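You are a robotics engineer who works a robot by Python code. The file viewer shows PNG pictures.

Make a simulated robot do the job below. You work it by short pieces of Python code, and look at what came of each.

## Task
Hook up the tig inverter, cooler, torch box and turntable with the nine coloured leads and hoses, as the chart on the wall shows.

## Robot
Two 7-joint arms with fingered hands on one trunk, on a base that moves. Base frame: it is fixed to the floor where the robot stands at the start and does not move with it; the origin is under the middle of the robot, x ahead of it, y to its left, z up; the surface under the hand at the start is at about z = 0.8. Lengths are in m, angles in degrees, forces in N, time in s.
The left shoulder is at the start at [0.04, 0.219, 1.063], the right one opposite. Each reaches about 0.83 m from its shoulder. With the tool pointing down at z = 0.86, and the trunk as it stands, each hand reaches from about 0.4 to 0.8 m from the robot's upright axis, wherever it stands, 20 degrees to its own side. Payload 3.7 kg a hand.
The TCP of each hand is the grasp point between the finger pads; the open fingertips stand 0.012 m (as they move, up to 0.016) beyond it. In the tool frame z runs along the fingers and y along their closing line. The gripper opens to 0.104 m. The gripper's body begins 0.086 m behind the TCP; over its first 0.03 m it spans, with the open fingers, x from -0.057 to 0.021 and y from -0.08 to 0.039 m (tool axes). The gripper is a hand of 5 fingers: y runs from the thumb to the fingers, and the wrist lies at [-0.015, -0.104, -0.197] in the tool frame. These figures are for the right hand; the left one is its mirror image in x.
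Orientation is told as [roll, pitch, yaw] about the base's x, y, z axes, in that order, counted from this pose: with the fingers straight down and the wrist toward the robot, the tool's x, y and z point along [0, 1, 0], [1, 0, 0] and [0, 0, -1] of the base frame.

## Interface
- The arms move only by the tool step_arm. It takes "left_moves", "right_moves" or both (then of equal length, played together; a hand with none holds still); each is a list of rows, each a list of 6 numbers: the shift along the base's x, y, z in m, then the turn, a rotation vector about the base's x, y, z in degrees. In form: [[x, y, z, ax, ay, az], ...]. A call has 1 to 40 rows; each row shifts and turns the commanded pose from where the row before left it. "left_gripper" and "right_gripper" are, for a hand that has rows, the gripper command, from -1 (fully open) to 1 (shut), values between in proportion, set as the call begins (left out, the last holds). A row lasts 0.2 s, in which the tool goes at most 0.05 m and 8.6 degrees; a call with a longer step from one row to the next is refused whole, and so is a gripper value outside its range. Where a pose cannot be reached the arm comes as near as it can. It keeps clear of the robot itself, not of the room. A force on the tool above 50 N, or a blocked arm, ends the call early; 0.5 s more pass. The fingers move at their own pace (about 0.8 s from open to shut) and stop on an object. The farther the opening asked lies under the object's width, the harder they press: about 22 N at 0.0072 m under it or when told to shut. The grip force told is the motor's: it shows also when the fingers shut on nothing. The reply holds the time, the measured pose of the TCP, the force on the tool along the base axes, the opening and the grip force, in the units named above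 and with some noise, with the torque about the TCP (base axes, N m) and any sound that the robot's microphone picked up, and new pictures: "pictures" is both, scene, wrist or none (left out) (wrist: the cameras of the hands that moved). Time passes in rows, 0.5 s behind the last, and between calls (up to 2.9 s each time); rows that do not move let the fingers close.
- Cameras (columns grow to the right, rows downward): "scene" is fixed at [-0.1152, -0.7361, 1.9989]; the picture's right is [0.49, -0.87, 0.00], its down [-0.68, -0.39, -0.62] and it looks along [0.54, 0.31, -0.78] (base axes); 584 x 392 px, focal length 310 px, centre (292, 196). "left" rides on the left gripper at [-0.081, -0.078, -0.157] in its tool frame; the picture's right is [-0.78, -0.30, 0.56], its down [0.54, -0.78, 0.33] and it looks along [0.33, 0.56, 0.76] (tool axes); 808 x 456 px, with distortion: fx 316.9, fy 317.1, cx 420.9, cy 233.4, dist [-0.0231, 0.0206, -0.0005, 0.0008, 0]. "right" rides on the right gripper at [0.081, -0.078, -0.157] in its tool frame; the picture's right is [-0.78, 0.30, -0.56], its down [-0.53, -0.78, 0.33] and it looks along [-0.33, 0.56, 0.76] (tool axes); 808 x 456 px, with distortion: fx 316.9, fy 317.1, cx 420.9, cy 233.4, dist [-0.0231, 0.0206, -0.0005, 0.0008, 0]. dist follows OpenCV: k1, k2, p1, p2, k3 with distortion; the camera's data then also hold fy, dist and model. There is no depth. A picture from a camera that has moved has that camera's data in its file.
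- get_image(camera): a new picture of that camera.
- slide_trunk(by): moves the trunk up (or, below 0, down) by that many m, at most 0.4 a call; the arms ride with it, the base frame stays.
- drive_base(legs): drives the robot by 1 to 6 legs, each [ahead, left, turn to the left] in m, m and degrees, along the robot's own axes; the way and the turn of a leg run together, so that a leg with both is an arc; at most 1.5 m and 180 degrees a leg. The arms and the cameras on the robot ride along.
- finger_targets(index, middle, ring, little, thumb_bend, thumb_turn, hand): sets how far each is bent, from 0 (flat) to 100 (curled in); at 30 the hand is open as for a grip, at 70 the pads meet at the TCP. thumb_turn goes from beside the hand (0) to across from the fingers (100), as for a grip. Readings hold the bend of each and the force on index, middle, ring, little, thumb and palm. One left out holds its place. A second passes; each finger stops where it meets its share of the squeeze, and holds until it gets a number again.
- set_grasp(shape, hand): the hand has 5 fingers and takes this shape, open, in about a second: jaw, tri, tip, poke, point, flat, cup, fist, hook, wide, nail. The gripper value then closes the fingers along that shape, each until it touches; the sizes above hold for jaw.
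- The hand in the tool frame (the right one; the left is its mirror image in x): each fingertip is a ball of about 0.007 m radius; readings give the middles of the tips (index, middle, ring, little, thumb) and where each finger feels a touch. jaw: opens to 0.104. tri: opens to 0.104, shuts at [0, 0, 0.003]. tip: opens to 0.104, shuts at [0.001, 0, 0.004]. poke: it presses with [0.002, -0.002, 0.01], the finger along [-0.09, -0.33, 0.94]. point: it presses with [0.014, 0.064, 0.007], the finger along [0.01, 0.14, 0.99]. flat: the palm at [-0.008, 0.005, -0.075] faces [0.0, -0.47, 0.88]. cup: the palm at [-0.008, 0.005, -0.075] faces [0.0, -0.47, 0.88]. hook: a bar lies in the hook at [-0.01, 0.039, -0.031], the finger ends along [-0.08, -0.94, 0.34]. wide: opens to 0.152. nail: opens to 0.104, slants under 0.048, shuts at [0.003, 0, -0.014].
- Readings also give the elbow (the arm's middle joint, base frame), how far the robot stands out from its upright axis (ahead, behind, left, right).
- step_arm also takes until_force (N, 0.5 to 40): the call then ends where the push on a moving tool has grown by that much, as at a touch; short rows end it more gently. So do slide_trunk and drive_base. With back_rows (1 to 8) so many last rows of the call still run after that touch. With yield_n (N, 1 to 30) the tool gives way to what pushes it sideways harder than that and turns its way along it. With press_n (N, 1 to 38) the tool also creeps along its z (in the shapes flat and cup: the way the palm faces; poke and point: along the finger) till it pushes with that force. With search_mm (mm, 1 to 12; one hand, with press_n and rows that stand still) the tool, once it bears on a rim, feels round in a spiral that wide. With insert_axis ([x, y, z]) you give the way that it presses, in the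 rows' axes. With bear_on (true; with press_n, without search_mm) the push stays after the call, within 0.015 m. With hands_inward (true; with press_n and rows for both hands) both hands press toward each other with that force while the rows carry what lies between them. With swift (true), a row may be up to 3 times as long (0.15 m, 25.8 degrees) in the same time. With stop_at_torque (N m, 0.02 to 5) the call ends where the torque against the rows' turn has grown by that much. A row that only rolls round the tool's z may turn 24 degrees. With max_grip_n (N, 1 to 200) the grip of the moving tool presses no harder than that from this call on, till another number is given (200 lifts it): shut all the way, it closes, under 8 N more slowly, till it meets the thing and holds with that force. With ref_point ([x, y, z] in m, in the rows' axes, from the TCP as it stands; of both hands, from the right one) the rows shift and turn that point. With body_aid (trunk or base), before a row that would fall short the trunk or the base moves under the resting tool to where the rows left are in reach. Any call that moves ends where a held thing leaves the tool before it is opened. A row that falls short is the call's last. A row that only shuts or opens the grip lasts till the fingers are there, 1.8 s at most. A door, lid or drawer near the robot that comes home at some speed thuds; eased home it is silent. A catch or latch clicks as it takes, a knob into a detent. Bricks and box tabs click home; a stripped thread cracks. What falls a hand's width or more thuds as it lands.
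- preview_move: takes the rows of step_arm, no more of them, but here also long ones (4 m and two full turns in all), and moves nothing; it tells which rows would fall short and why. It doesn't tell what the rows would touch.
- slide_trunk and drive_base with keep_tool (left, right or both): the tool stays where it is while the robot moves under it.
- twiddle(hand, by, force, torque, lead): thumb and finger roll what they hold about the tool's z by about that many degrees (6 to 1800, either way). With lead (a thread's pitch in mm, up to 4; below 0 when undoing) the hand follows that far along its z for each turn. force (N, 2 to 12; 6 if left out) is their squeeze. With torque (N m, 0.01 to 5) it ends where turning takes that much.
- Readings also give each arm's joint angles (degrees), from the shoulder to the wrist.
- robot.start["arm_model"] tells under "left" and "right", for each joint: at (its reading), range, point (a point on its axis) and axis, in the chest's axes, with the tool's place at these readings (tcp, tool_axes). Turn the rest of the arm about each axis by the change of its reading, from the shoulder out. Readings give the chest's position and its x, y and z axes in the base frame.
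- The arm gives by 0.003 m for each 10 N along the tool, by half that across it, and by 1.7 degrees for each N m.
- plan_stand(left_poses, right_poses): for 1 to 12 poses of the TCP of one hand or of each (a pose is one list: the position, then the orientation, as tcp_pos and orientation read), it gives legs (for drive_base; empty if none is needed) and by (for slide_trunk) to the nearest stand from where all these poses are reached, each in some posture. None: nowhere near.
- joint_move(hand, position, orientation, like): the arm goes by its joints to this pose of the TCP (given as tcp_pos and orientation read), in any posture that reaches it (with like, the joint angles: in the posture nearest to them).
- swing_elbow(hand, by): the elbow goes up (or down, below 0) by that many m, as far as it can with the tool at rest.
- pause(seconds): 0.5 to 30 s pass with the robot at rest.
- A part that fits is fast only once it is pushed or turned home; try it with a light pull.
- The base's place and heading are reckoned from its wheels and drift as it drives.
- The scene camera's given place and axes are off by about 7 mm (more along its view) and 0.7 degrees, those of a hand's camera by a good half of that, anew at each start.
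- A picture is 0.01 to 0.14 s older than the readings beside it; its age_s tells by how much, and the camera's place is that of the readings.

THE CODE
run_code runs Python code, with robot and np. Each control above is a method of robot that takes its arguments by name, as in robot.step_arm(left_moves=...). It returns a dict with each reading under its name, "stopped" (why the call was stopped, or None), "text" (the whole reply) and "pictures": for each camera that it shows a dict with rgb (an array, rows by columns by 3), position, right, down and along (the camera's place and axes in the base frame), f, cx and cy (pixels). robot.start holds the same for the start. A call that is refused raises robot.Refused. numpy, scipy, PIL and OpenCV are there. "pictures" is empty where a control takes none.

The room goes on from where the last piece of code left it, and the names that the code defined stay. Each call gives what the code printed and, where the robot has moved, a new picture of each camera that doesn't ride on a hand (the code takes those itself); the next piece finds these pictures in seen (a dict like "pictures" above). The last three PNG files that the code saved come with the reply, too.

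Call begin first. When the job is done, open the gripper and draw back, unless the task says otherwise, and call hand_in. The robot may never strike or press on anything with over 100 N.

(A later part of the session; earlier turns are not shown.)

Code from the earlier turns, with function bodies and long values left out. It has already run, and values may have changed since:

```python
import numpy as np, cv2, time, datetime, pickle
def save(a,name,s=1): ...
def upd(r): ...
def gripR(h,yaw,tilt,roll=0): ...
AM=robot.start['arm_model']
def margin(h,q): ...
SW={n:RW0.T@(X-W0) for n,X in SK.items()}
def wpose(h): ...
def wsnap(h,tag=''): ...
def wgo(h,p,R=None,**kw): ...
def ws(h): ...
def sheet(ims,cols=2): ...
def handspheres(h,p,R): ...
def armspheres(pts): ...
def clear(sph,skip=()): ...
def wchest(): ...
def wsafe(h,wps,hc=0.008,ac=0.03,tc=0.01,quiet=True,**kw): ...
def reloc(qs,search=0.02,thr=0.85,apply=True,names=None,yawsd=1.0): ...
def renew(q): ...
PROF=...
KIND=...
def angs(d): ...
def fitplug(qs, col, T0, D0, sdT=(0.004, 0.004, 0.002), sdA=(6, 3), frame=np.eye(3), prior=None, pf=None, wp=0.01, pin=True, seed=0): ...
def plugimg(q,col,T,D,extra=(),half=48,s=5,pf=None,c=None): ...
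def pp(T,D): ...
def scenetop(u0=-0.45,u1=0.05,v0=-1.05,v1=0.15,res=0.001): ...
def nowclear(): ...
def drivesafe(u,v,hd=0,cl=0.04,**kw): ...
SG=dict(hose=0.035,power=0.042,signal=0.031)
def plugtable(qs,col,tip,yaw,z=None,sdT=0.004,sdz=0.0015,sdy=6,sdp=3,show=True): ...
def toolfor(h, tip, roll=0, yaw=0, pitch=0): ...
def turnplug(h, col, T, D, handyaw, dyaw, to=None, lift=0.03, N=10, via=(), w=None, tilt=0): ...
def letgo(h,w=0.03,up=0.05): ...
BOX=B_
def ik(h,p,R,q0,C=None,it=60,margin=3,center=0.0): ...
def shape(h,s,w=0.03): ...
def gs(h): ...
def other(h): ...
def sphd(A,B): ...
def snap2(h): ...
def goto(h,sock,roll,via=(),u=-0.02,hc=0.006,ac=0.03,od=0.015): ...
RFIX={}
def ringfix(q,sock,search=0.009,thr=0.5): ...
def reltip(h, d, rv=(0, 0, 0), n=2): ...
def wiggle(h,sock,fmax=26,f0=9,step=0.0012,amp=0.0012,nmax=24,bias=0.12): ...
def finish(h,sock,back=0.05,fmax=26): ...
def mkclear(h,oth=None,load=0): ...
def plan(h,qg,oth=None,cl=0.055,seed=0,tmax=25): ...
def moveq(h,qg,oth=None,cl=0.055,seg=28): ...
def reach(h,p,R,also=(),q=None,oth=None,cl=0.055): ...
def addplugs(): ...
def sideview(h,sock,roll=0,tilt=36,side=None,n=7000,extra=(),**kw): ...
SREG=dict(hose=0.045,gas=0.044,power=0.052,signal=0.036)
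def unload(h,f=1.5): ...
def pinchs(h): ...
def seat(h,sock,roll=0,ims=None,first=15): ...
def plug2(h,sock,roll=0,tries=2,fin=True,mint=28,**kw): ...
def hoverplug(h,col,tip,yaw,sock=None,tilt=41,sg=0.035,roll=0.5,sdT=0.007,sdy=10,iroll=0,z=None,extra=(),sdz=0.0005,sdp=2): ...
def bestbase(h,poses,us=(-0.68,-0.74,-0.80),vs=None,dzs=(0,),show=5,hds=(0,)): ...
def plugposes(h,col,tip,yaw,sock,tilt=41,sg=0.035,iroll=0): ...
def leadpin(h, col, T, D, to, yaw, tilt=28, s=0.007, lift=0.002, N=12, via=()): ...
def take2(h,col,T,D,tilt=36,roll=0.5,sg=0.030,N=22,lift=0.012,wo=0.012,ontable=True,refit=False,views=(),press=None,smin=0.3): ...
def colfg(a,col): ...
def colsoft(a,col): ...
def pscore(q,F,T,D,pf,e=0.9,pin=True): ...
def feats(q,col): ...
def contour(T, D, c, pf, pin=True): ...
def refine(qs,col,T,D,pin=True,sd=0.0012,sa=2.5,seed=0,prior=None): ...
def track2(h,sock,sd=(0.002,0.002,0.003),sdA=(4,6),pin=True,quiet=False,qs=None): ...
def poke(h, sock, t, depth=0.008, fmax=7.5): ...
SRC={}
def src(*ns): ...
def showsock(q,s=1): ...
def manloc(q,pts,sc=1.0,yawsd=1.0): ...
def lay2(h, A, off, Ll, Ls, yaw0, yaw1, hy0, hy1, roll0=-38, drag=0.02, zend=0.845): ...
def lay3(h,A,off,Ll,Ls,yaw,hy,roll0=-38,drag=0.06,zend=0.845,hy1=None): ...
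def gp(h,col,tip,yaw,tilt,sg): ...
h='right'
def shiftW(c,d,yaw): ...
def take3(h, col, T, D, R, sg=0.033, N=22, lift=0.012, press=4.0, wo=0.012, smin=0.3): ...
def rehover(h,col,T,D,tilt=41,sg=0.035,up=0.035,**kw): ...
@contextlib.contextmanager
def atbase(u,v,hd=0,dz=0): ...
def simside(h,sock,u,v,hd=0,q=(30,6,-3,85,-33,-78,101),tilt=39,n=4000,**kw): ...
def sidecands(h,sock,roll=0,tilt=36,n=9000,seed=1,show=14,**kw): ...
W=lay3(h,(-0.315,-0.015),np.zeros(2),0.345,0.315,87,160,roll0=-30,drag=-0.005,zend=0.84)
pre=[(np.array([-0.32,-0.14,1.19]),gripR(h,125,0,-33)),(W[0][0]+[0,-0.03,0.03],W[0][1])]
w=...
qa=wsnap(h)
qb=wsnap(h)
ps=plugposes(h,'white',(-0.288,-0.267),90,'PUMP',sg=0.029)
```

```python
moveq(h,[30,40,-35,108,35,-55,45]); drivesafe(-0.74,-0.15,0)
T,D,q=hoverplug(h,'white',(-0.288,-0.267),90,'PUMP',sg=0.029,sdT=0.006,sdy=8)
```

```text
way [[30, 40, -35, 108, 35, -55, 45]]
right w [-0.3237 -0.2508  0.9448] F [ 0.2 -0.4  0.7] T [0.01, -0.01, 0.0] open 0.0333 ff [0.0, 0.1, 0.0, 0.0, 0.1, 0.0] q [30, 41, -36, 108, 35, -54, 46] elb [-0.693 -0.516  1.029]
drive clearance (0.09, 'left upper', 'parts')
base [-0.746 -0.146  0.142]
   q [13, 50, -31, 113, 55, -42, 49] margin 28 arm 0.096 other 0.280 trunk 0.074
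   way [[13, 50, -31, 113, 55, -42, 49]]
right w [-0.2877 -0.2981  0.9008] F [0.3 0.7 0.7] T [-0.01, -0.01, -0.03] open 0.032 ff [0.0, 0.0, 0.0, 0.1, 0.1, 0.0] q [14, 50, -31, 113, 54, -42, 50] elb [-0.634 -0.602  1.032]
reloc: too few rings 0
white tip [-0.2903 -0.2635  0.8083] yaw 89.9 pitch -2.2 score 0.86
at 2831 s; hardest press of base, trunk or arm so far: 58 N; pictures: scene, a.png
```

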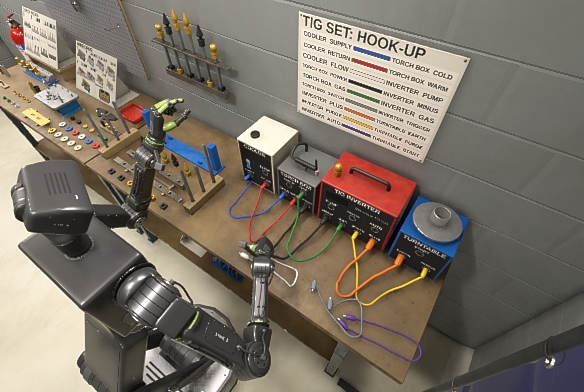

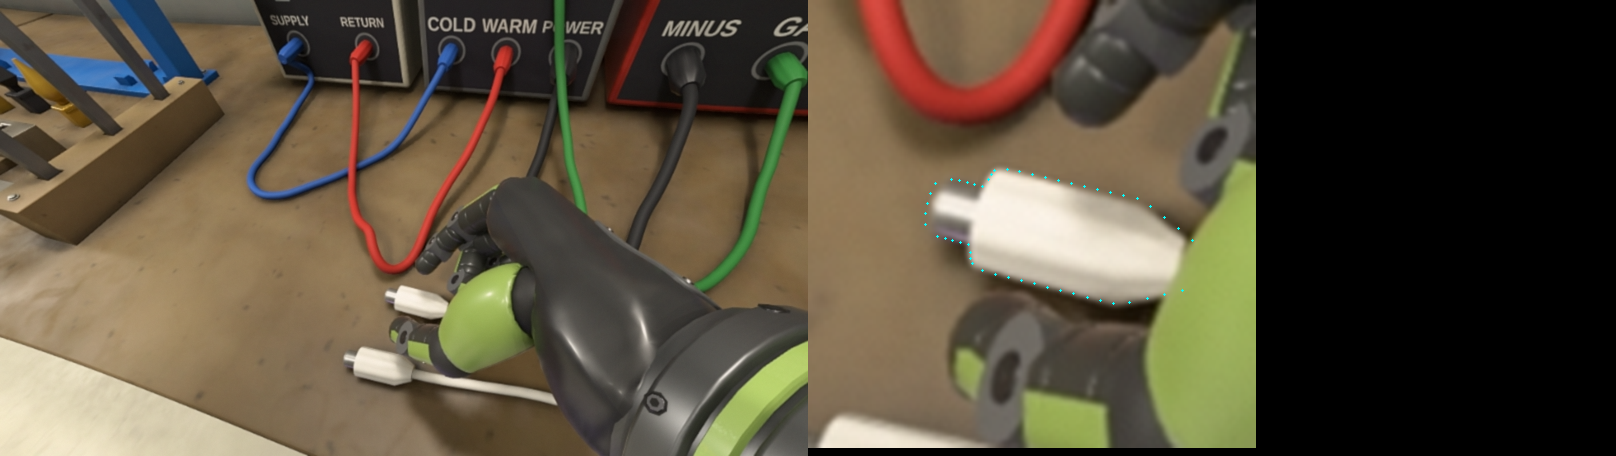

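```python
ok,ims=take2(h,'white',T,D,tilt=41,sg=0.0305,N=22,wo=0.010); print(ok); save(sheet(ims,3),'a.png')
```

```text
centring -0.7 mm, s off 0.7, fit 0.77
STOPPED: stopped in row 9 (right hand): the force on the tool changed by as much as was asked; the commanded pose now lies on the row's line, as far along as the tool got
touch True tips low [0.8028 0.8353 0.8039]
   pressed 2.5 N [0.8, 0.0, 0.0, 0.0, 1.7, 0.0] [0.8022 0.8032]
  open 0.0099 motor 21.2 ff [23.9, 0.0, 0.0, 0.1, 24.5, 0.0] tips [[0.8, 13.3, 3.9], [0.9, -12.3, 3.7]] touch [(0, [0.7, -3.1, -0.2]), (4, [0.5, 3.6, -0.4])]
   gap 25.6 mm F [0.04, -0.12, 2.81]
  open 0.0093 motor 10.0 ff [10.4, 0.1, 0.1, 0.0, 10.5, 0.1] tips [[2.2, 12.7, 5.2], [1.2, -14.4, 3.0]] touch [(0, [-1.5, -3.6, -0.3]), (4, [-0.2, 5.4, 0.6])]
inhand [0.0193 0.0008 0.0279] tilt 51.9 skew 2.1 moved mm [-2.8  0.2  3.8] score 1.00 gaps [12.9 32.  14.1] s [27.9 86.2 31.3] | world tip [-0.29   -0.2645  0.8141] yaw 87.9 pitch -11.1
True
at 2843 s; hardest press of base, trunk or arm so far: 58 N; pictures: scene, a.png
```

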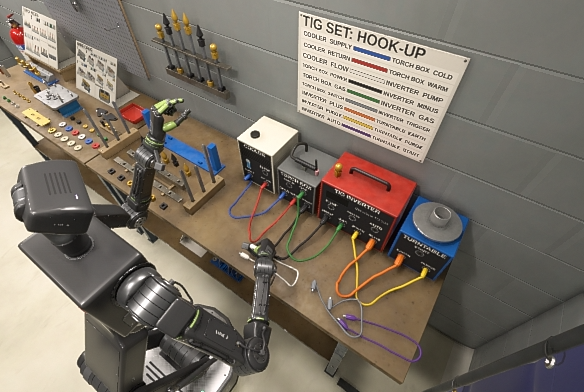

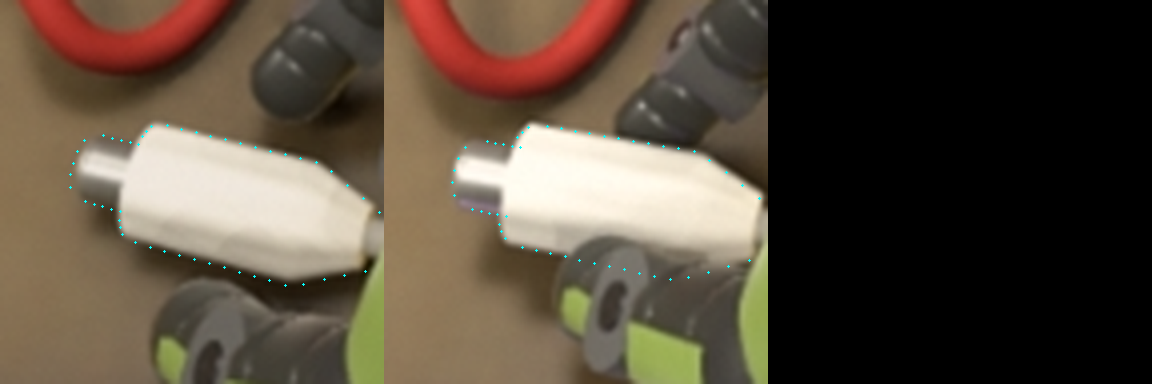

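```python
w=[toolfor(h,(-0.29,-0.28,0.87),yaw=85,pitch=-9),toolfor(h,(-0.27,-0.39,0.92),yaw=55,pitch=-8),toolfor(h,(-0.18,-0.47,0.937),yaw=20,pitch=-8),toolfor(h,(-0.05,-0.4865,0.937),yaw=0,pitch=-8)]
wsafe(h,w,step=0.012,ang=4,quiet=False); gs(h); q=wsnap(h); x=reloc([q]); save(q['rgb'],'b.png')
def sideview2(h,sock,ntry=12,tmax=5,**kw):
    cs=sidecands(h,sock,show=0,**kw); o=other(h)
    for i,c in enumerate(cs[:ntry]):
        try: plan(o,c[3],tmax=tmax)
        except RuntimeError as e: continue
        print('   side %d: d %.2f el %.0f az %.0f'%(i,c[4],c[5],c[6]),np.round(c[7]),'cl %.3f %.3f'%c[8:],'tcp',c[1].round(2)); moveq(o,c[3]); wgo(o,c[1],c[2],step=0.02); RFIX.clear(); return
    raise RuntimeError('no side view')
sideview2(h,'PUMP',tilt=42,az=(14,40),el=(-5,30),dist=(0.2,0.42))
t=track2(h,'PUMP',sd=(0.003,0.003,0.005),sdA=(6,10)); save(sheet([t['qs'][0]['rgb'],t['qs'][1]['rgb']],1),'b.png'); save(t['im'],'a.png')
```

```text
check right hand (0.04, 'knuck', 'table') arm (0.126, 'fore', 'table') tip (0.031, 'tcp', 'table') ikerr 0.000 margin 20 q2max 51 [35, 14, -14, 79, -24, -77, 112]
  open 0.0098 motor 9.9 ff [10.0, 0.0, 0.0, 0.0, 10.0, 0.0] tips [[2.2, 12.7, 5.2], [1.0, -13.7, 2.3]] touch [(0, [-0.5, -2.5, -1.4]), (4, [0.4, 5.2, 1.8])]
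reloc n=3 rms 0.05 px  du 0.2 dv 0.1 mm yaw 0.19 dz -0.5 ['AUTO', 'PUMP', 'TRIGGER']
   side 1: d 0.33 el 3 az 26 [683. 378.] cl 0.076 0.078 tcp [-0.19 -0.37  0.91]
   way [[36, 2, -34, 92, -69, -24, 6], [38, 7, -54, 73, -84, -2, -23], [49, 4, -69, 61, -84, 14, -18], [61, -4, -78, 49, -75, 42, -25]]
left w [-0.1941 -0.3711  0.9098] F [ 1.2 -0.5  0.8] T [-0.02, 0.0, 0.01] open 0.0264 ff [0.1, 0.0, 0.0, 0.0, 0.0, 0.1] q [60, -3, -77, 50, -77, 42, -25] elb [-0.427  0.037  1.08 ]
  off mm [-50.8   2.9  12.5] yaw 2.0 pitch 10.7 fit 0.85 0.47 moved 8.8 pinch 0.8 rings 1.00 1.00 (0.3 1.4 mm) tilt 33/44
at 2865 s; hardest press of base, trunk or arm so far: 58 N; pictures: scene, b.png, a.png
```

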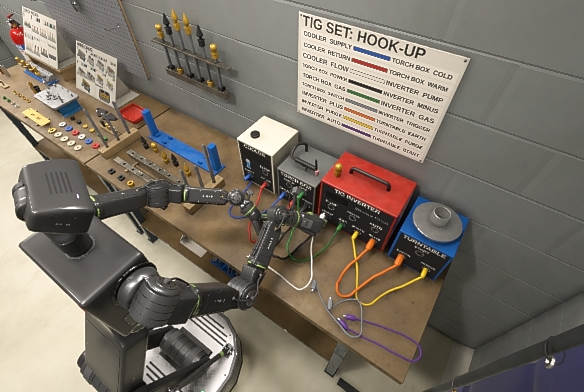

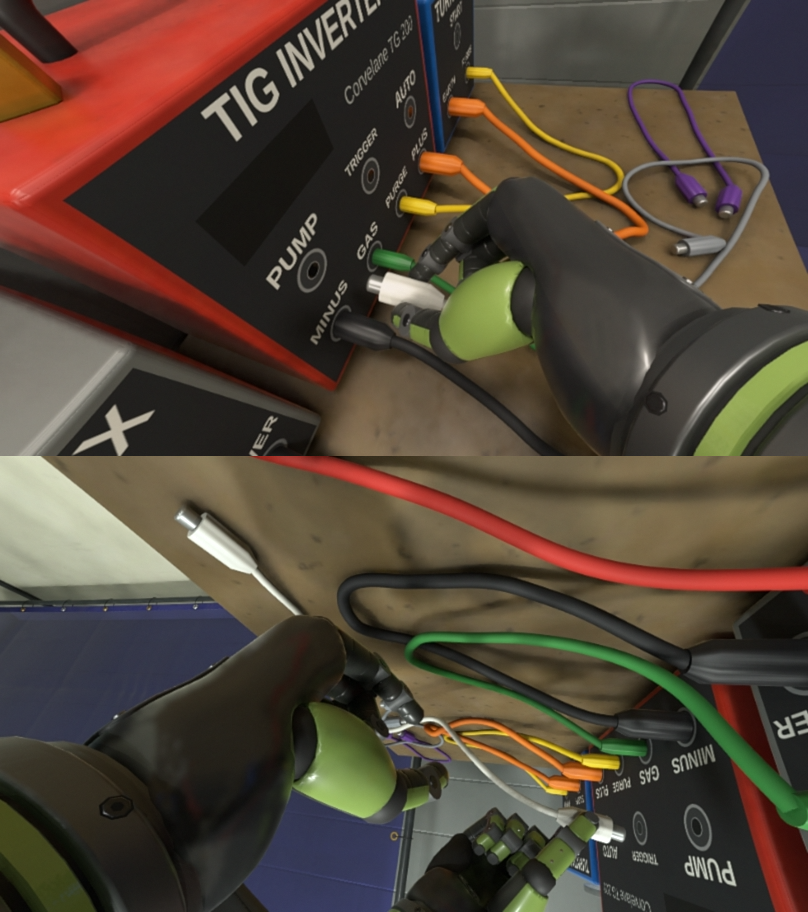

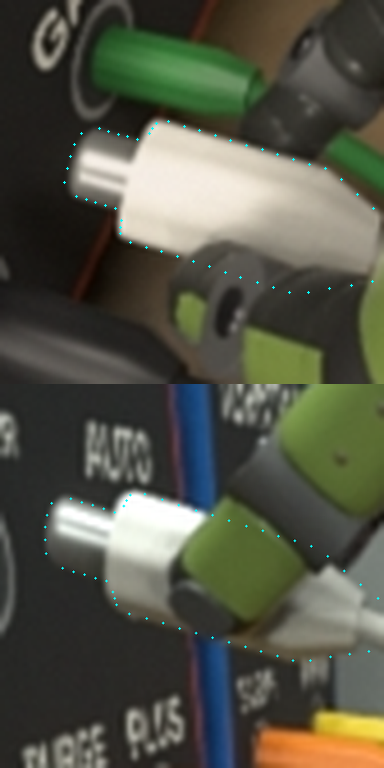

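```python
qa,qb=t['qs']; P0=list(PROF['signal']); res=[]
for lp in(0.009,0.010,0.011):
  for rp in(0.005,0.0056):
    for rb in(0.009,0.0098):
        PROF['signal']=[lp,rp,rb]+P0[3:]
        Tn,Dn,s=refine([qa,qb],'white',t['T']-t['D']*(0.011-lp),t['D']); res.append((round(s,3),lp,rp,rb,pp(Tn,Dn)))
for r_ in sorted(res)[::-1]: print(r_)
PROF['signal']=P0
```

```text
(0.551, 0.009, 0.005, 0.009, 'tip [-0.0519 -0.4829  0.9483] yaw 4.1 pitch 11.4')
(0.538, 0.009, 0.0056, 0.009, 'tip [-0.0518 -0.4833  0.9476] yaw 3.4 pitch 10.1')
(0.534, 0.01, 0.005, 0.0098, 'tip [-0.0513 -0.4835  0.9477] yaw 2.4 pitch 11.3')
(0.532, 0.01, 0.005, 0.009, 'tip [-0.0515 -0.4833  0.9478] yaw 2.2 pitch 8.5')
(0.529, 0.009, 0.0056, 0.0098, 'tip [-0.0519 -0.4834  0.9475] yaw 3.0 pitch 11.6')
(0.529, 0.009, 0.005, 0.0098, 'tip [-0.052  -0.4832  0.9479] yaw 3.4 pitch 12.4')
(0.522, 0.01, 0.0056, 0.0098, 'tip [-0.0513 -0.4836  0.9474] yaw 2.3 pitch 10.8')
(0.516, 0.01, 0.0056, 0.009, 'tip [-0.0515 -0.4835  0.9473] yaw 1.8 pitch 7.6')
(0.484, 0.011, 0.005, 0.0098, 'tip [-0.0507 -0.4835  0.9478] yaw 2.4 pitch 11.7')
(0.48, 0.011, 0.005, 0.009, 'tip [-0.0507 -0.4833  0.9478] yaw 2.0 pitch 8.1')
(0.47, 0.011, 0.0056, 0.009, 'tip [-0.0509 -0.4836  0.9469] yaw 0.9 pitch 5.3')
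(0.468, 0.011, 0.0056, 0.0098, 'tip [-0.0508 -0.4836  0.9474] yaw 2.0 pitch 10.7')
at 2865 s; hardest press of base, trunk or arm so far: 58 N; pictures: none, as the robot has not moved
```

```python
PROF['signal']=[0.0097,0.0052,0.0094,0.0285,0.012,0.004,0.003]
t=track2(h,'PUMP'); t=goto(h,'PUMP',0,u=-0.018,od=0.01); save(t['im'],'b.png')
ok=plug2(h,'PUMP',0,mint=30,turns=2,n=6,atol=3); print(ok)
```

```text
off mm [-51.6   3.4  13.4] yaw 3.7 pitch 12.6 fit 1.01 0.56 moved 1.3 pinch 0.7 rings 1.00 1.00 (0.2 1.4 mm) tilt 31/44
   end posture [59, 7, -16, 39, -25, -74, 111] err 0.000 margin 29 clear (0.025, 'thumb', 'inv') (0.099, 'fore', 'inv') other 0.076
  off mm [-18.9  -0.8  -0.6] yaw -0.2 pitch 1.4 fit 0.88 0.50 moved 1.8 pinch 0.8 rings 1.00 1.00 (0.5 1.3 mm) tilt 30/31
   end clearance (0.024, 'thumb', 'inv')
  off mm [-19.   -1.   -0.6] yaw -0.3 pitch 1.3 fit 0.85 0.48 moved 0.1 pinch 0.8 rings 1.00 1.00 (0.4 1.3 mm) tilt 30/31
  off mm [-6.6  0.7  0.5] yaw -1.0 pitch 2.0 fit 0.76 0.44 moved 1.0 pinch 0.6 rings 1.00 0.89 (1.0 1.3 mm) tilt 29/31
  off mm [-5.6 -0.1  0.8] yaw -0.8 pitch 2.4 fit 0.75 0.44 moved 0.6 pinch 0.5 rings 0.91 0.88 (0.6 1.4 mm) tilt 29/31
  off mm [-4.9 -0.2  0.6] yaw -0.7 pitch 3.2 fit 0.78 0.45 moved 1.6 pinch 0.7 rings 0.87 0.86 (0.8 1.3 mm) tilt 28/31
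  off mm [ 5.1 -0.3  0.4] yaw 0.6 pitch 1.8 fit 0.58 0.36 moved 3.2 pinch 0.4 rings 0.70 0.81 (1.1 1.4 mm) tilt 29/31
   poke -1.0:-0.1 0.5:-1.4 2.0:-2.0 2.8:-2.3 4.3:-3.1 5.8:-4.3 7.3:-5.9 8.8:-8.9 lever [-0.3  1.6] lat [0.2 0. ]
push 6.2:[-8, 1, 0] 8.4:[-8, 1, 0]heard: snap lat mm [0.6 0. ]
pull (u mm, N) [(7.9, -4.5), (6.8, 0.1), (6.5, 2.9), (6.5, 6.6)]
DONE 13 PUMP
True
at 2893 s; hardest press of base, trunk or arm so far: 58 N; pictures: scene, b.png, a.png
```

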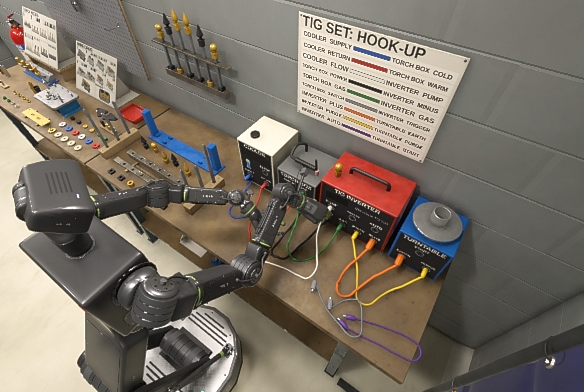

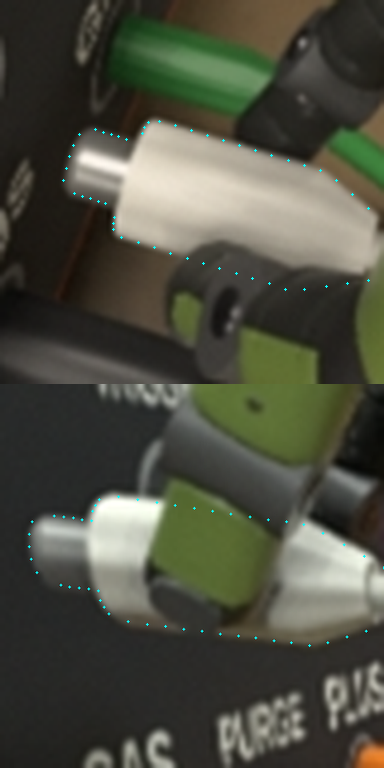

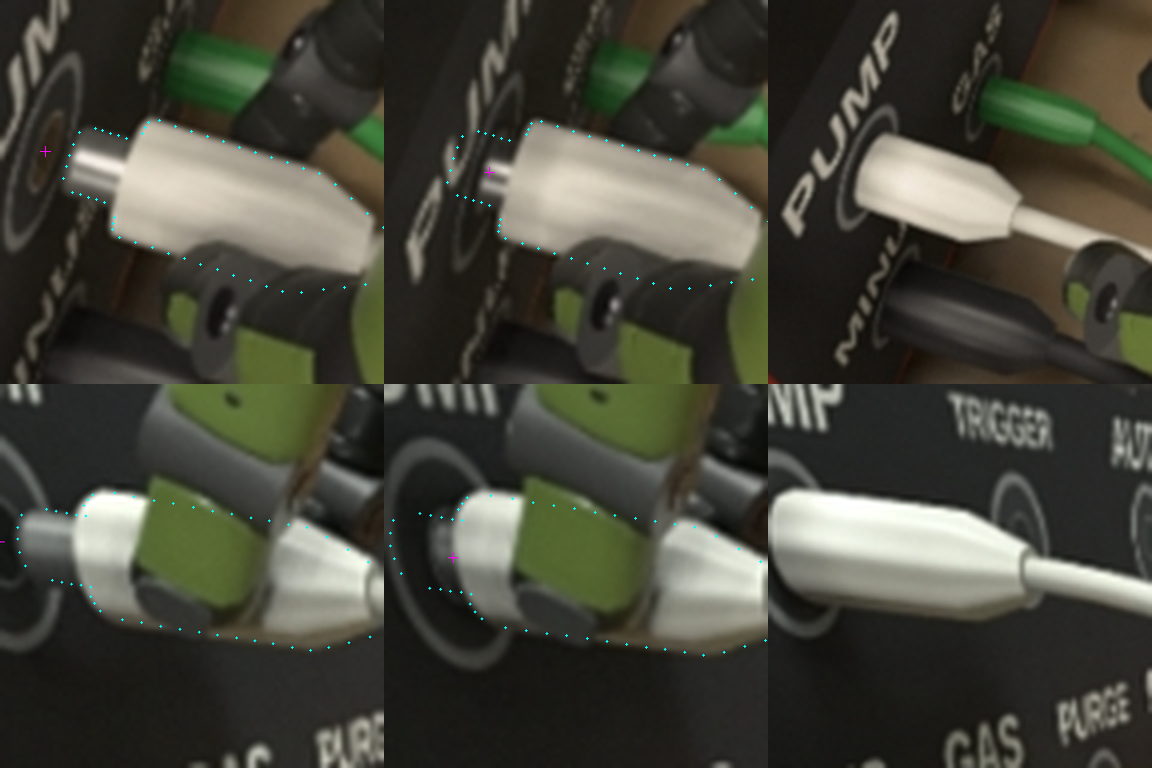

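```python
t=track2(h,'PUMP',pin=False) if False else None
qa,qb=snap2(h); qa,_,_=ringfix(qa,'TRIGGER',0.006); qb,_,_=ringfix(qb,'TRIGGER',0.012)
T,D,s=fitplug([qa,qb],'white',SW['PUMP']+[0.008,0,0],np.array([1.,0,0]),sdT=(0.003,0.001,0.001),sdA=(2,2),pin=False); print('seated depth',((T-SW['PUMP'])*1e3).round(1),angs(D),s)
p,R=wpose(h); wsafe(h,[(p+[-0.03,0,0.05],R)],step=0.02)
moveq('left',[30,8,-15,125,-5,-15,30]); moveq(h,[30,45,-30,112,15,-65,60])
save(scenetop(-0.45,0.05,-1.05,0.15),'a.png')
```

```text
seated depth [7.7 0.9 0.8] (np.float64(-0.610450771075873), np.float64(0.3306821744141348)) 1.07834445984756
   way [[43, 3, -61, 69, -90, -2, -30], [28, 6, -42, 98, -79, -20, -10], [30, 8, -15, 125, -5, -15, 30]]
left w [-0.2309 -0.054   1.3495] F [0.5 0.  0.9] T [0.03, 0.0, 0.02] open 0.0264 ff [0.1, 0.0, 0.0, 0.0, 0.1, 0.0] q [30, 11, -16, 125, -12, -15, 39] elb [-0.529  0.128  0.976]
   way [[30, 45, -30, 112, 15, -65, 60]]
right w [-0.1657 -0.4077  0.9971] F [-0.1 -0.   0.3] T [0.05, -0.02, 0.0] open 0.0308 ff [0.0, 0.0, 0.1, 0.0, 0.0, 0.1] q [30, 44, -29, 112, 15, -66, 60] elb [-0.571 -0.582  1.04 ]
at 2910 s; hardest press of base, trunk or arm so far: 58 N; pictures: scene, a.png
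```

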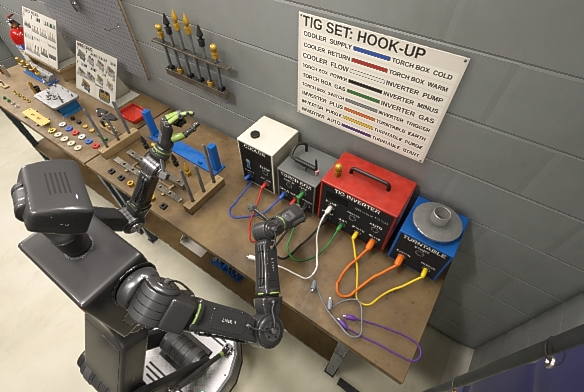

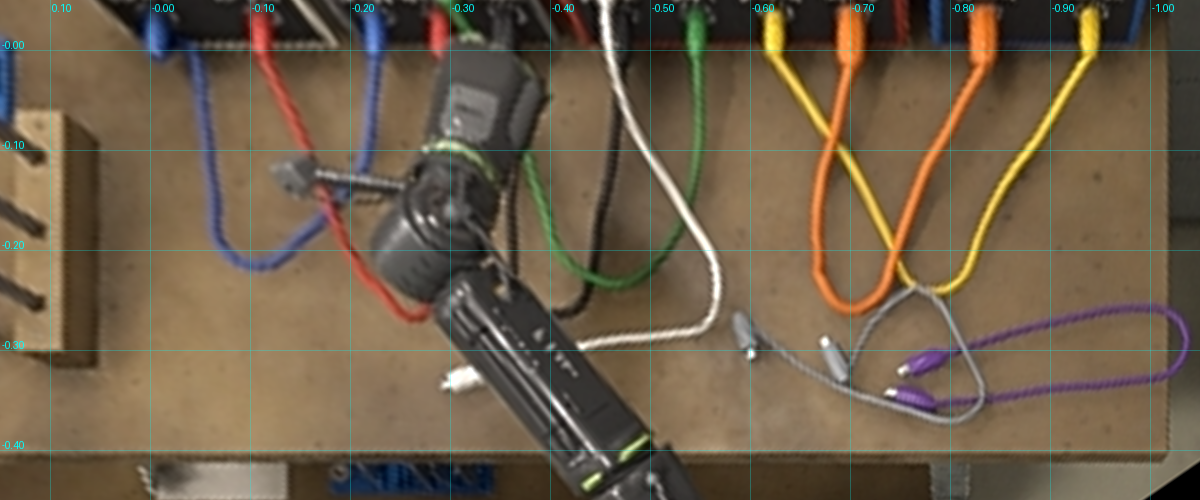

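```python
hl='left'; c=np.array([-0.328,-0.315,0.8185]); c2=np.array([-0.315,-0.20,0.8185])
for tl in(-12,-22):
    ps=[(c+[0,0,0.06],gripR(hl,-77,tl)),(c,gripR(hl,-77,tl)),((c+c2)/2+[0,0,0.03],gripR(hl,-140,tl)),(c2,gripR(hl,-205,tl))]
    print(tl); o=bestbase(hl,ps,us=(-0.74,-0.8,-0.86),vs=np.arange(-0.6,-0.25,0.05),show=4)
ps=plugposes(hl,'white',(-0.29,-0.212),-25,'FLOW',sg=0.03); print([clear(handspheres(hl,*x)) for x in ps])
o=bestbase(hl,ps,us=(-0.68,-0.74,-0.8),vs=np.arange(-0.6,-0.3,0.05),show=4)
```

```text
-12
   52.4 base -0.80 -0.60 dz 0.00 hd 0 margin 26 arm 0.119 trunk 0.135 [28, 46, -42, 113, 15, -88, 53]
   47.4 base -0.80 -0.55 dz 0.00 hd 0 margin 20 arm 0.116 trunk 0.119 [30, 38, -45, 113, 10, -95, 54]
   46.4 base -0.86 -0.45 dz 0.00 hd 0 margin 19 arm 0.115 trunk 0.051 [33, 11, -39, 94, -7, -96, 42]
   46.0 base -0.86 -0.50 dz 0.00 hd 0 margin 18 arm 0.117 trunk 0.100 [39, 26, -49, 98, 9, -94, 52]
-22
   45.2 base -0.86 -0.55 dz 0.00 hd 0 margin 18 arm 0.113 trunk 0.105 [40, 28, -50, 96, 5, -96, 46]
   44.7 base -0.80 -0.60 dz 0.00 hd 0 margin 18 arm 0.113 trunk 0.124 [30, 40, -46, 111, 7, -97, 48]
   43.9 base -0.86 -0.50 dz 0.00 hd 0 margin 16 arm 0.111 trunk 0.054 [32, 12, -37, 93, -12, -99, 34]
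   42.1 base -0.86 -0.45 dz 0.00 hd 0 margin 14 arm 0.109 trunk 0.042 [35, 7, -41, 89, -14, -101, 38]
[(0.072, 'knuck', 'table'), (0.012, 'knuck', 'table'), (0.103, 'knuck', 'table'), (0.063, 'thumb', 'cooler'), (0.019, 'thumb', 'cooler')]
   46.5 base -0.74 -0.55 dz 0.00 hd 0 margin 19 arm 0.099 trunk 0.043 [-20, 20, 9, 125, -3, -59, 88]
   43.0 base -0.68 -0.60 dz 0.00 hd 0 margin 16 arm 0.098 trunk 0.050 [-33, 21, 22, 128, 8, -51, 82]
   42.4 base -0.74 -0.50 dz 0.00 hd 0 margin 17 arm 0.098 trunk 0.030 [-18, 17, 0, 127, -13, -64, 92]
   38.6 base -0.74 -0.45 dz 0.00 hd 0 margin 16 arm 0.098 trunk 0.013 [-16, 13, -8, 128, -22, -68, 96]
at 2910 s; hardest press of base, trunk or arm so far: 58 N; pictures: none, as the robot has not moved
```

```python
drivesafe(-0.82,-0.15,0); moveq('right',[28,6,-8,118,0,-20,20]); drivesafe(-0.81,-0.58,0); print(nowclear())
h='left'; shape(h,'tip',0.031); R=gripR(h,-77,-10)
reach(h,c+[-0.02,0,0.08],R,also=[(c,R),((c+c2)/2+[0,0,0.03],gripR(h,-140,-10)),(c2,gripR(h,-205,-10))]); q=wsnap(h); x=reloc([q]); q=renew(q)
T,D=plugtable([q],'white',(-0.334,-0.29),103,sdT=0.01,sdy=12,sdz=0.0005,sdp=2)
save(sheet([showsock(q),plugimg(q,'white',T,D,half=56,s=4)],2),'a.png')
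```

```text
drive clearance (0.105, 'left upper', 'parts')
base [-0.819 -0.152  0.353]
   way [[28, 6, -8, 118, 0, -20, 20]]
right w [-0.2389 -0.2927  1.2885] F [-0.6 -0.2  0. ] T [-0.02, 0.02, -0.02] open 0.0308 ff [0.0, 0.0, 0.1, 0.0, 0.0, 0.0] q [29, 12, -12, 118, -15, -21, 39] elb [-0.608 -0.433  0.97 ]
drive clearance (0.123, 'right upper', 'screen')
base [-0.81  -0.587 -0.047]
{'left': ((0.197, 'upper', 'table'), (0.357, 'wrist', 'table')), 'right': ((0.119, 'upper', 'screen'), (0.202, 'wrist', 'screen'))}
   q [43, 53, -61, 117, 24, -87, 66] margin 27 arm 0.121 other 0.282 trunk 0.155
   way [[43, 53, -61, 117, 24, -87, 66]]
left w [-0.3462 -0.316   0.8994] F [-0.1  0.7  0.1] T [0.0, 0.02, 0.01] open 0.0298 ff [0.0, 0.0, 0.0, 0.1, 0.1, 0.0] q [44, 53, -61, 117, 24, -88, 66] elb [-0.621 -0.13   1.096]
reloc: too few rings 1
white tip [-0.3365 -0.2868  0.8083] yaw 108.5 pitch -1.9 score 1.07
at 2929 s; hardest press of base, trunk or arm so far: 58 N; pictures: scene, a.png
```

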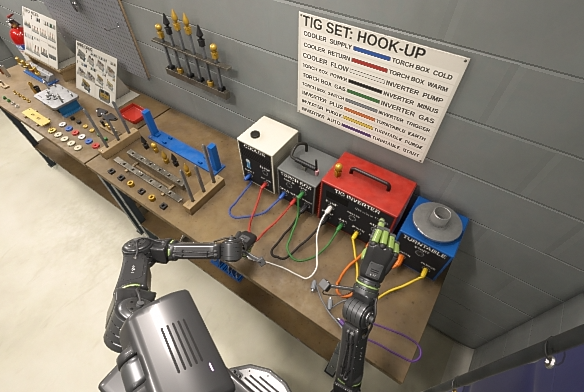

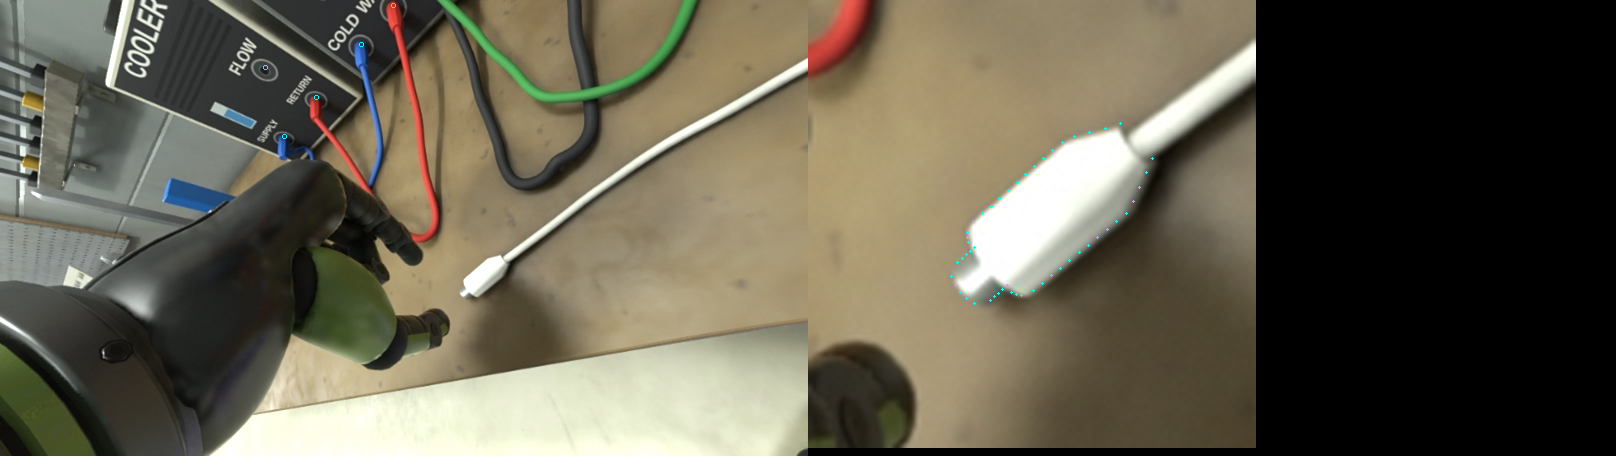

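```python
ps=plugposes(h,'white',(-0.262,-0.152),12,'FLOW',sg=0.03)
o=bestbase(h,ps,us=(-0.74,-0.8),vs=np.arange(-0.6,-0.45,0.05),show=4)
T2,D2=turnplug(h,'white',T,D,angs(D)[0]-180,-97,to=(-0.288,-0.16),lift=0.025,N=14,tilt=-10); print(pp(T2,D2))
q=wsnap(h); save(q['rgb'],'a.png')
```

```text
37.4 base -0.74 -0.50 dz 0.00 hd 0 margin 21 arm 0.096 trunk -0.027 [-1, -2, -1, 114, -47, -83, 110]
   36.3 base -0.74 -0.55 dz 0.00 hd 0 margin 17 arm 0.096 trunk -0.014 [-1, 2, 6, 113, -40, -79, 106]
   29.0 base -0.74 -0.60 dz 0.00 hd 0 margin 7 arm 0.096 trunk -0.001 [0, 5, 13, 111, -34, -76, 103]
check left hand (0.084, 'thumb', 'table') arm (0.198, 'fore', 'table') tip (0.043, 'tcp', 'table') ikerr 0.000 margin 28 q2max 51 [42, 48, -63, 107, 19, -85, 70]
STOPPED: stopped in row 9 (left hand): the force on the tool changed by as much as was asked; the commanded pose now lies on the row's line, as far along as the tool got
touch True tips low [0.8015 0.8533 0.8023]
left w [-0.3271 -0.3118  0.8137] F [ 0.5  0.  -0.1] T [0.0, -0.01, -0.01] open 0.0144 ff [12.9, 0.0, 0.0, 0.0, 12.9, 0.0] q [39, 46, -65, 102, 16, -80, 72] elb [-0.619 -0.151  1.059]
check left hand (0.069, 'thumb', 'table') arm (0.096, 'fore', 'rod3') tip (0.028, 'tcp', 'table') ikerr 0.000 margin 37 q2max 66 [55, 54, -66, 49, 118, -66, -104]
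STOPPED: stopped in row 9 (left hand): the force on the tool changed by as much as was asked; the commanded pose now lies on the row's line, as far along as the tool got
touch True tips low [0.8035 0.866  0.8035]
tip [-0.2612 -0.1546  0.8083] yaw 11.5 pitch -1.9
at 2949 s; hardest press of base, trunk or arm so far: 58 N; pictures: scene, a.png
```

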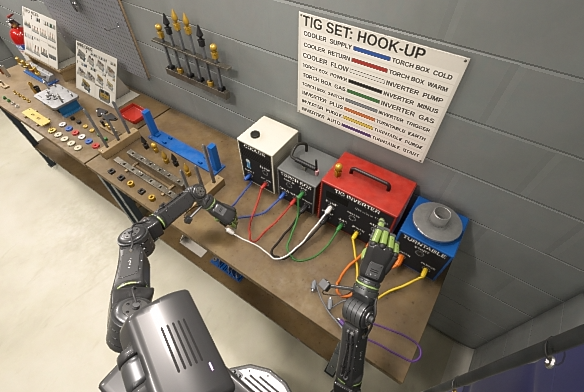

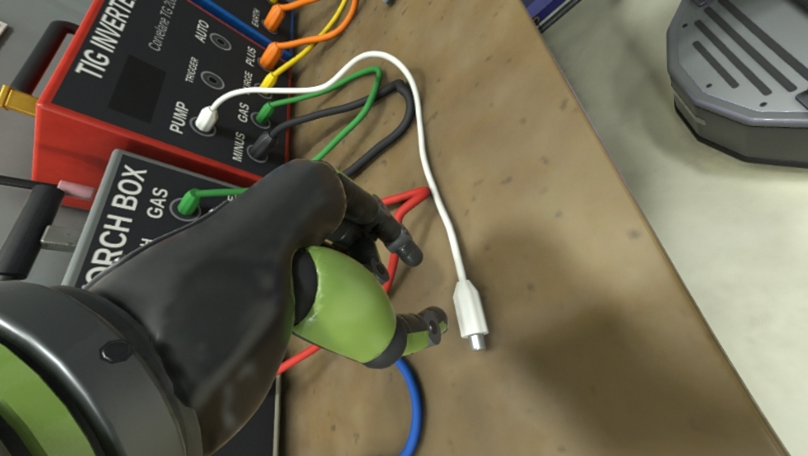

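```python
T,D=plugtable([q],'white',(-0.30,-0.135),100,sdT=0.015,sdy=20,sdz=0.0005,sdp=2); save(plugimg(q,'white',T,D,half=56,s=4),'a.png')
ps=plugposes('right','white',T[:2],angs(D)[0],'FLOW',sg=0.03); print([clear(handspheres('right',*x)) for x in ps])
o=bestbase('right',ps,us=(-0.68,-0.74,-0.8),vs=np.arange(0.0,0.36,0.05),show=6)
for u,v in[(-0.72,0.12),(-0.72,0.2),(-0.72,0.28)]: cs=simside('right','FLOW',u,v,az=(8,50),el=(-5,40),dist=(0.17,0.45),tilt=37,n=5000)
```

```text
white tip [-0.2859 -0.1213  0.8093] yaw 90.9 pitch 0.9 score 1.04
[(0.072, 'knuck', 'table'), (0.012, 'knuck', 'table'), (0.103, 'knuck', 'table'), (0.057, 'wrist', 'rod1'), (0.019, 'thumb', 'cooler')]
   42.1 base -0.68 0.20 dz 0.00 hd 0 margin 29 arm 0.050 trunk 0.045 [-18, 53, 11, 96, 100, -51, -7]
   41.7 base -0.68 0.25 dz 0.00 hd 0 margin 32 arm 0.050 trunk 0.074 [-16, 56, 12, 86, 108, -55, -16]
   41.1 base -0.68 0.30 dz 0.00 hd 0 margin 36 arm 0.049 trunk 0.095 [-11, 56, 13, 75, 110, -63, -24]
   39.2 base -0.68 0.35 dz 0.00 hd 0 margin 32 arm 0.043 trunk 0.121 [-3, 60, 7, 60, 116, -69, -33]
   38.4 base -0.68 0.15 dz 0.00 hd 0 margin 25 arm 0.051 trunk 0.035 [-18, 65, -5, 104, 103, -32, 0]
   37.4 base -0.74 0.15 dz 0.00 hd 0 margin 22 arm 0.052 trunk 0.073 [12, 68, -34, 93, 111, -29, -3]
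-0.72 0.12 0
   side -32.6 d 0.35 el 13 az 28 [693. 163.] cl 0.043 0.086 tcp [0.01 0.09 1.05] [50, -6, -8, 46, 98, -41, -119]
   side -33.3 d 0.36 el 21 az 26 [669.  66.] cl 0.047 0.123 tcp [0.03 0.12 1.03] [62, 8, -45, 49, 81, -24, -62]
   side -33.7 d 0.36 el 8 az 24 [724. 108.] cl 0.050 0.075 tcp [0.02 0.12 1.05] [51, -8, 7, 39, 99, -50, -137]
-0.72 0.2 0
   side -31.4 d 0.35 el 13 az 28 [693. 163.] cl 0.043 0.101 tcp [0.01 0.09 1.05] [65, -1, -65, 34, 7, 25, 20]
   side -32.1 d 0.36 el 8 az 24 [724. 108.] cl 0.050 0.077 tcp [0.02 0.12 1.05] [62, -2, -57, 28, 2, 35, 12]
   side -34.2 d 0.36 el 21 az 26 [669.  66.] cl 0.047 0.124 tcp [0.03 0.12 1.03] [66, -2, -52, 39, 79, -18, -58]
-0.72 0.28 0
   side -37.1 d 0.41 el 10 az 29 [694. 190.] cl 0.030 0.069 tcp [-0.03  0.15  1.03] [56, 0, -60, 45, 18, 18, 16]
   side -37.4 d 0.41 el 8 az 25 [722. 148.] cl 0.043 0.066 tcp [-0.01  0.16  1.04] [58, -2, -58, 36, 9, 30, 13]
   side -37.7 d 0.41 el 7 az 21 [672. 163.] cl 0.035 0.106 tcp [-0.04  0.12  1.09] [65, -5, -60, 30, -11, 46, 2]
at 2949 s; hardest press of base, trunk or arm so far: 58 N; pictures: a.png
```

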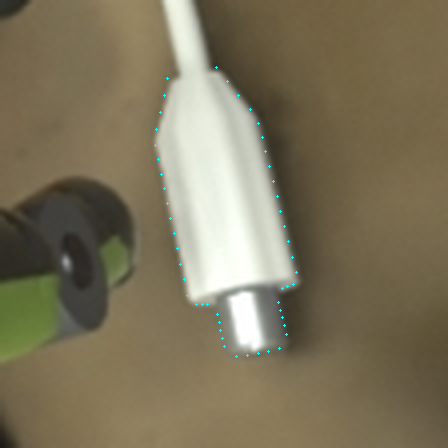

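```python
src('sight','mkclear')
RODS=[('rod',np.array([(BOX[n][0]+BOX[n][1])/2,(BOX[n][2]+BOX[n][3])/2,z]),0.011) for n in('rod1','rod2','rod3') for z in np.arange(0.85,BOX[n][5]+0.005,0.012)]+[('post',np.array([-0.02,0.1625,z]),0.027) for z in np.arange(0.82,0.96,0.02)]
_s=SRC['sidecam'][1].replace("for du in(0.012,0.03,0.05)]","for du in(0.012,0.03,0.05)]+RODS").replace("sight(cam,tg,blk)<0.008","min(sight(cam,tg,blk),sight(cam,tg+[-0.02,0,0],RODS))<0.008")
exec(_s)
for u,v in[(-0.70,0.12),(-0.70,0.18),(-0.68,0.24)]: cs=simside('right','FLOW',u,v,az=(6,42),el=(-5,40),dist=(0.17,0.45),tilt=37,n=9000)
```

```text
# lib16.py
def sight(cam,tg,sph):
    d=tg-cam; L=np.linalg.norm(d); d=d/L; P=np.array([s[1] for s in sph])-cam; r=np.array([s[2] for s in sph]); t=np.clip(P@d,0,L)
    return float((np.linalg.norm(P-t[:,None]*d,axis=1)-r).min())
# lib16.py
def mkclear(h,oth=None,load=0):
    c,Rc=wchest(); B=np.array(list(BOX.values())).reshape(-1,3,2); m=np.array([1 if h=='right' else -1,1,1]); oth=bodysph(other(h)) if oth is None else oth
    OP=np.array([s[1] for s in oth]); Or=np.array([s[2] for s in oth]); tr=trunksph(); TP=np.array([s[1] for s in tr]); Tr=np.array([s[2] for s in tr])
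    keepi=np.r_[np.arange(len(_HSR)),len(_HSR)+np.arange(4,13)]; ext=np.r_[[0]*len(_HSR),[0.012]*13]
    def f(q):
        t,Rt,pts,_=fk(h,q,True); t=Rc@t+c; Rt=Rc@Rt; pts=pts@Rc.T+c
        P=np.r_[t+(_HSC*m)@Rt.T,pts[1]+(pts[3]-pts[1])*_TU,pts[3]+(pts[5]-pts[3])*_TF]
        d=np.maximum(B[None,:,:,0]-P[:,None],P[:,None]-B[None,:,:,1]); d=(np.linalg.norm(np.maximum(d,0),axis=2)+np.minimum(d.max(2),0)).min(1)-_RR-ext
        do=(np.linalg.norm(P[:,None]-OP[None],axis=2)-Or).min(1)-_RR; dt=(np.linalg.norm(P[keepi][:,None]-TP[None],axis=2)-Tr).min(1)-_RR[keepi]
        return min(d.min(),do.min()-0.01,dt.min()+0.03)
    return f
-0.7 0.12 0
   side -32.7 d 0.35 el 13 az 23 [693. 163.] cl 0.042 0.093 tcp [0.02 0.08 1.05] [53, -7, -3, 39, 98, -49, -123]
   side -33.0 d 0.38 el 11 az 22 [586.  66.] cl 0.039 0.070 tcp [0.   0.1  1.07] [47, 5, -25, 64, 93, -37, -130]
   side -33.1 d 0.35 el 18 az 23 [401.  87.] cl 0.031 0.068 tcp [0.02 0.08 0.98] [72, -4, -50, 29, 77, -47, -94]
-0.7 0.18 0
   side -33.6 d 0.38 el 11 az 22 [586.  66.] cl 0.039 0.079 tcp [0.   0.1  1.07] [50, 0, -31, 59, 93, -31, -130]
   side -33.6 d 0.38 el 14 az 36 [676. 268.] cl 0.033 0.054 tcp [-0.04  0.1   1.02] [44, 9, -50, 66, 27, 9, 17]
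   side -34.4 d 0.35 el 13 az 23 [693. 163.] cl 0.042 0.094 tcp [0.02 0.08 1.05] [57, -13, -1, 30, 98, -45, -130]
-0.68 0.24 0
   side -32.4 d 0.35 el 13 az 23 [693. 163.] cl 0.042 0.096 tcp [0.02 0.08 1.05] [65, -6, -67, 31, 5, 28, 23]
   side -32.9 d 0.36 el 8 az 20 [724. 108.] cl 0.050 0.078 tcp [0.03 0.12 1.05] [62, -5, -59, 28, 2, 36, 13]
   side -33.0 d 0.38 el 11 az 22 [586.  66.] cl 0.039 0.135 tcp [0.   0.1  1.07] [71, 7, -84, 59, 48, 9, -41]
at 2949 s; hardest press of base, trunk or arm so far: 58 N; pictures: none, as the robot has not moved
```

```python
print({k:[ (j['range']) for j in AM[k]['joints']] if 'joints' in AM[k] else list(AM[k]) for k in('left',)})
rng=np.random.default_rng(0); out=[]
for yaw in(91,75):
 for tl in(33,41):
  G,R=gp('left','white',(-0.286,-0.121),yaw,tl,0.03)
  for u,v,hd in[(-0.68,-0.62,0),(-0.68,-0.5,0),(-0.68,-0.62,-20),(-0.68,-0.5,-25),(-0.70,-0.62,20),(-0.76,-0.6,-20),(-0.68,-0.4,-35),(-0.68,-0.62,-40)]:
    with atbase(u,v,hd):
        C=wchest(); c_,Rc=C; tr=[('t',c_*[1,1,0]+Rc@[0.01,dv,0]+[0,0,z],0.13) for dv in(-0.05,0.05) for z in np.arange(0.7,c_[2]+0.15,0.08)]; best=None
        for k in range(14):
            q0=np.array([rng.uniform(0,90),rng.uniform(-5,70),rng.uniform(-120,30),80,rng.uniform(-140,140),rng.choice([-70,70]),rng.uniform(-150,150)])
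            qq,e,pts=ik('left',G,R,q0,C,center=0.5,it=50)
            if e>0.001: continue
            sp=armspheres(pts); r_=(min(margin('left',qq),30)+200*min(clear(sp)[0],0.06)+200*min(sphd(sp[4:],tr),0.03),margin('left',qq),clear(sp)[0],sphd(sp[4:],tr),np.round(qq).astype(int).tolist())
            if best is None or r_[0]>best[0]: best=r_
        if best: out.append((best,yaw,tl,u,v,hd))
for o in sorted(out,key=lambda o:-o[0][0])[:14]: print('%.0f m %.0f arm %.3f trunk %.3f'%o[0][:4],o[0][4],o[1:])
```

```text
{'left': ['at', 'range', 'point', 'axis', 'slides', 'tcp', 'tool_axes']}
48 m 41 arm 0.105 trunk 0.201 [38, 94, -103, 88, -85, 74, 44] (91, 33, -0.68, -0.62, -40)
48 m 37 arm 0.094 trunk 0.202 [-14, 90, -50, 88, 91, -78, -127] (91, 41, -0.68, -0.62, -40)
48 m 33 arm 0.128 trunk 0.201 [-33, 99, -44, 100, 85, -61, -132] (75, 33, -0.68, -0.62, -40)
48 m 38 arm 0.109 trunk 0.201 [41, 92, -109, 100, 74, -76, -123] (75, 41, -0.68, -0.62, -40)
44 m 26 arm 0.103 trunk 0.091 [54, 3, 85, 59, 78, 89, -26] (91, 33, -0.76, -0.6, -20)
42 m 24 arm 0.094 trunk 0.091 [56, 1, 92, 57, 66, 84, -16] (91, 41, -0.76, -0.6, -20)
42 m 24 arm 0.121 trunk 0.194 [67, 67, -116, 106, -92, 91, 74] (75, 33, -0.68, -0.4, -35)
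42 m 24 arm 0.125 trunk 0.193 [75, 62, -123, 75, -98, 90, 35] (75, 33, -0.76, -0.6, -20)
42 m 24 arm 0.108 trunk 0.195 [71, 67, -118, 91, -86, 91, 62] (91, 33, -0.68, -0.5, -25)
39 m 21 arm 0.098 trunk 0.095 [64, -2, 109, 81, -118, -66, 146] (91, 33, -0.68, -0.62, -20)
39 m 21 arm 0.096 trunk 0.033 [30, -2, 54, 75, -78, -94, 146] (75, 41, -0.76, -0.6, -20)
38 m 20 arm 0.092 trunk 0.192 [49, 70, -91, 98, -87, 95, 76] (91, 33, -0.68, -0.4, -35)
38 m 20 arm 0.107 trunk 0.196 [62, 72, -112, 93, -111, 95, 51] (75, 41, -0.68, -0.62, -20)
38 m 20 arm 0.124 trunk 0.176 [76, 45, -120, 77, 76, -95, -144] (75, 33, -0.68, -0.62, 0)
at 2949 s; hardest press of base, trunk or arm so far: 58 N; pictures: none, as the robot has not moved
```

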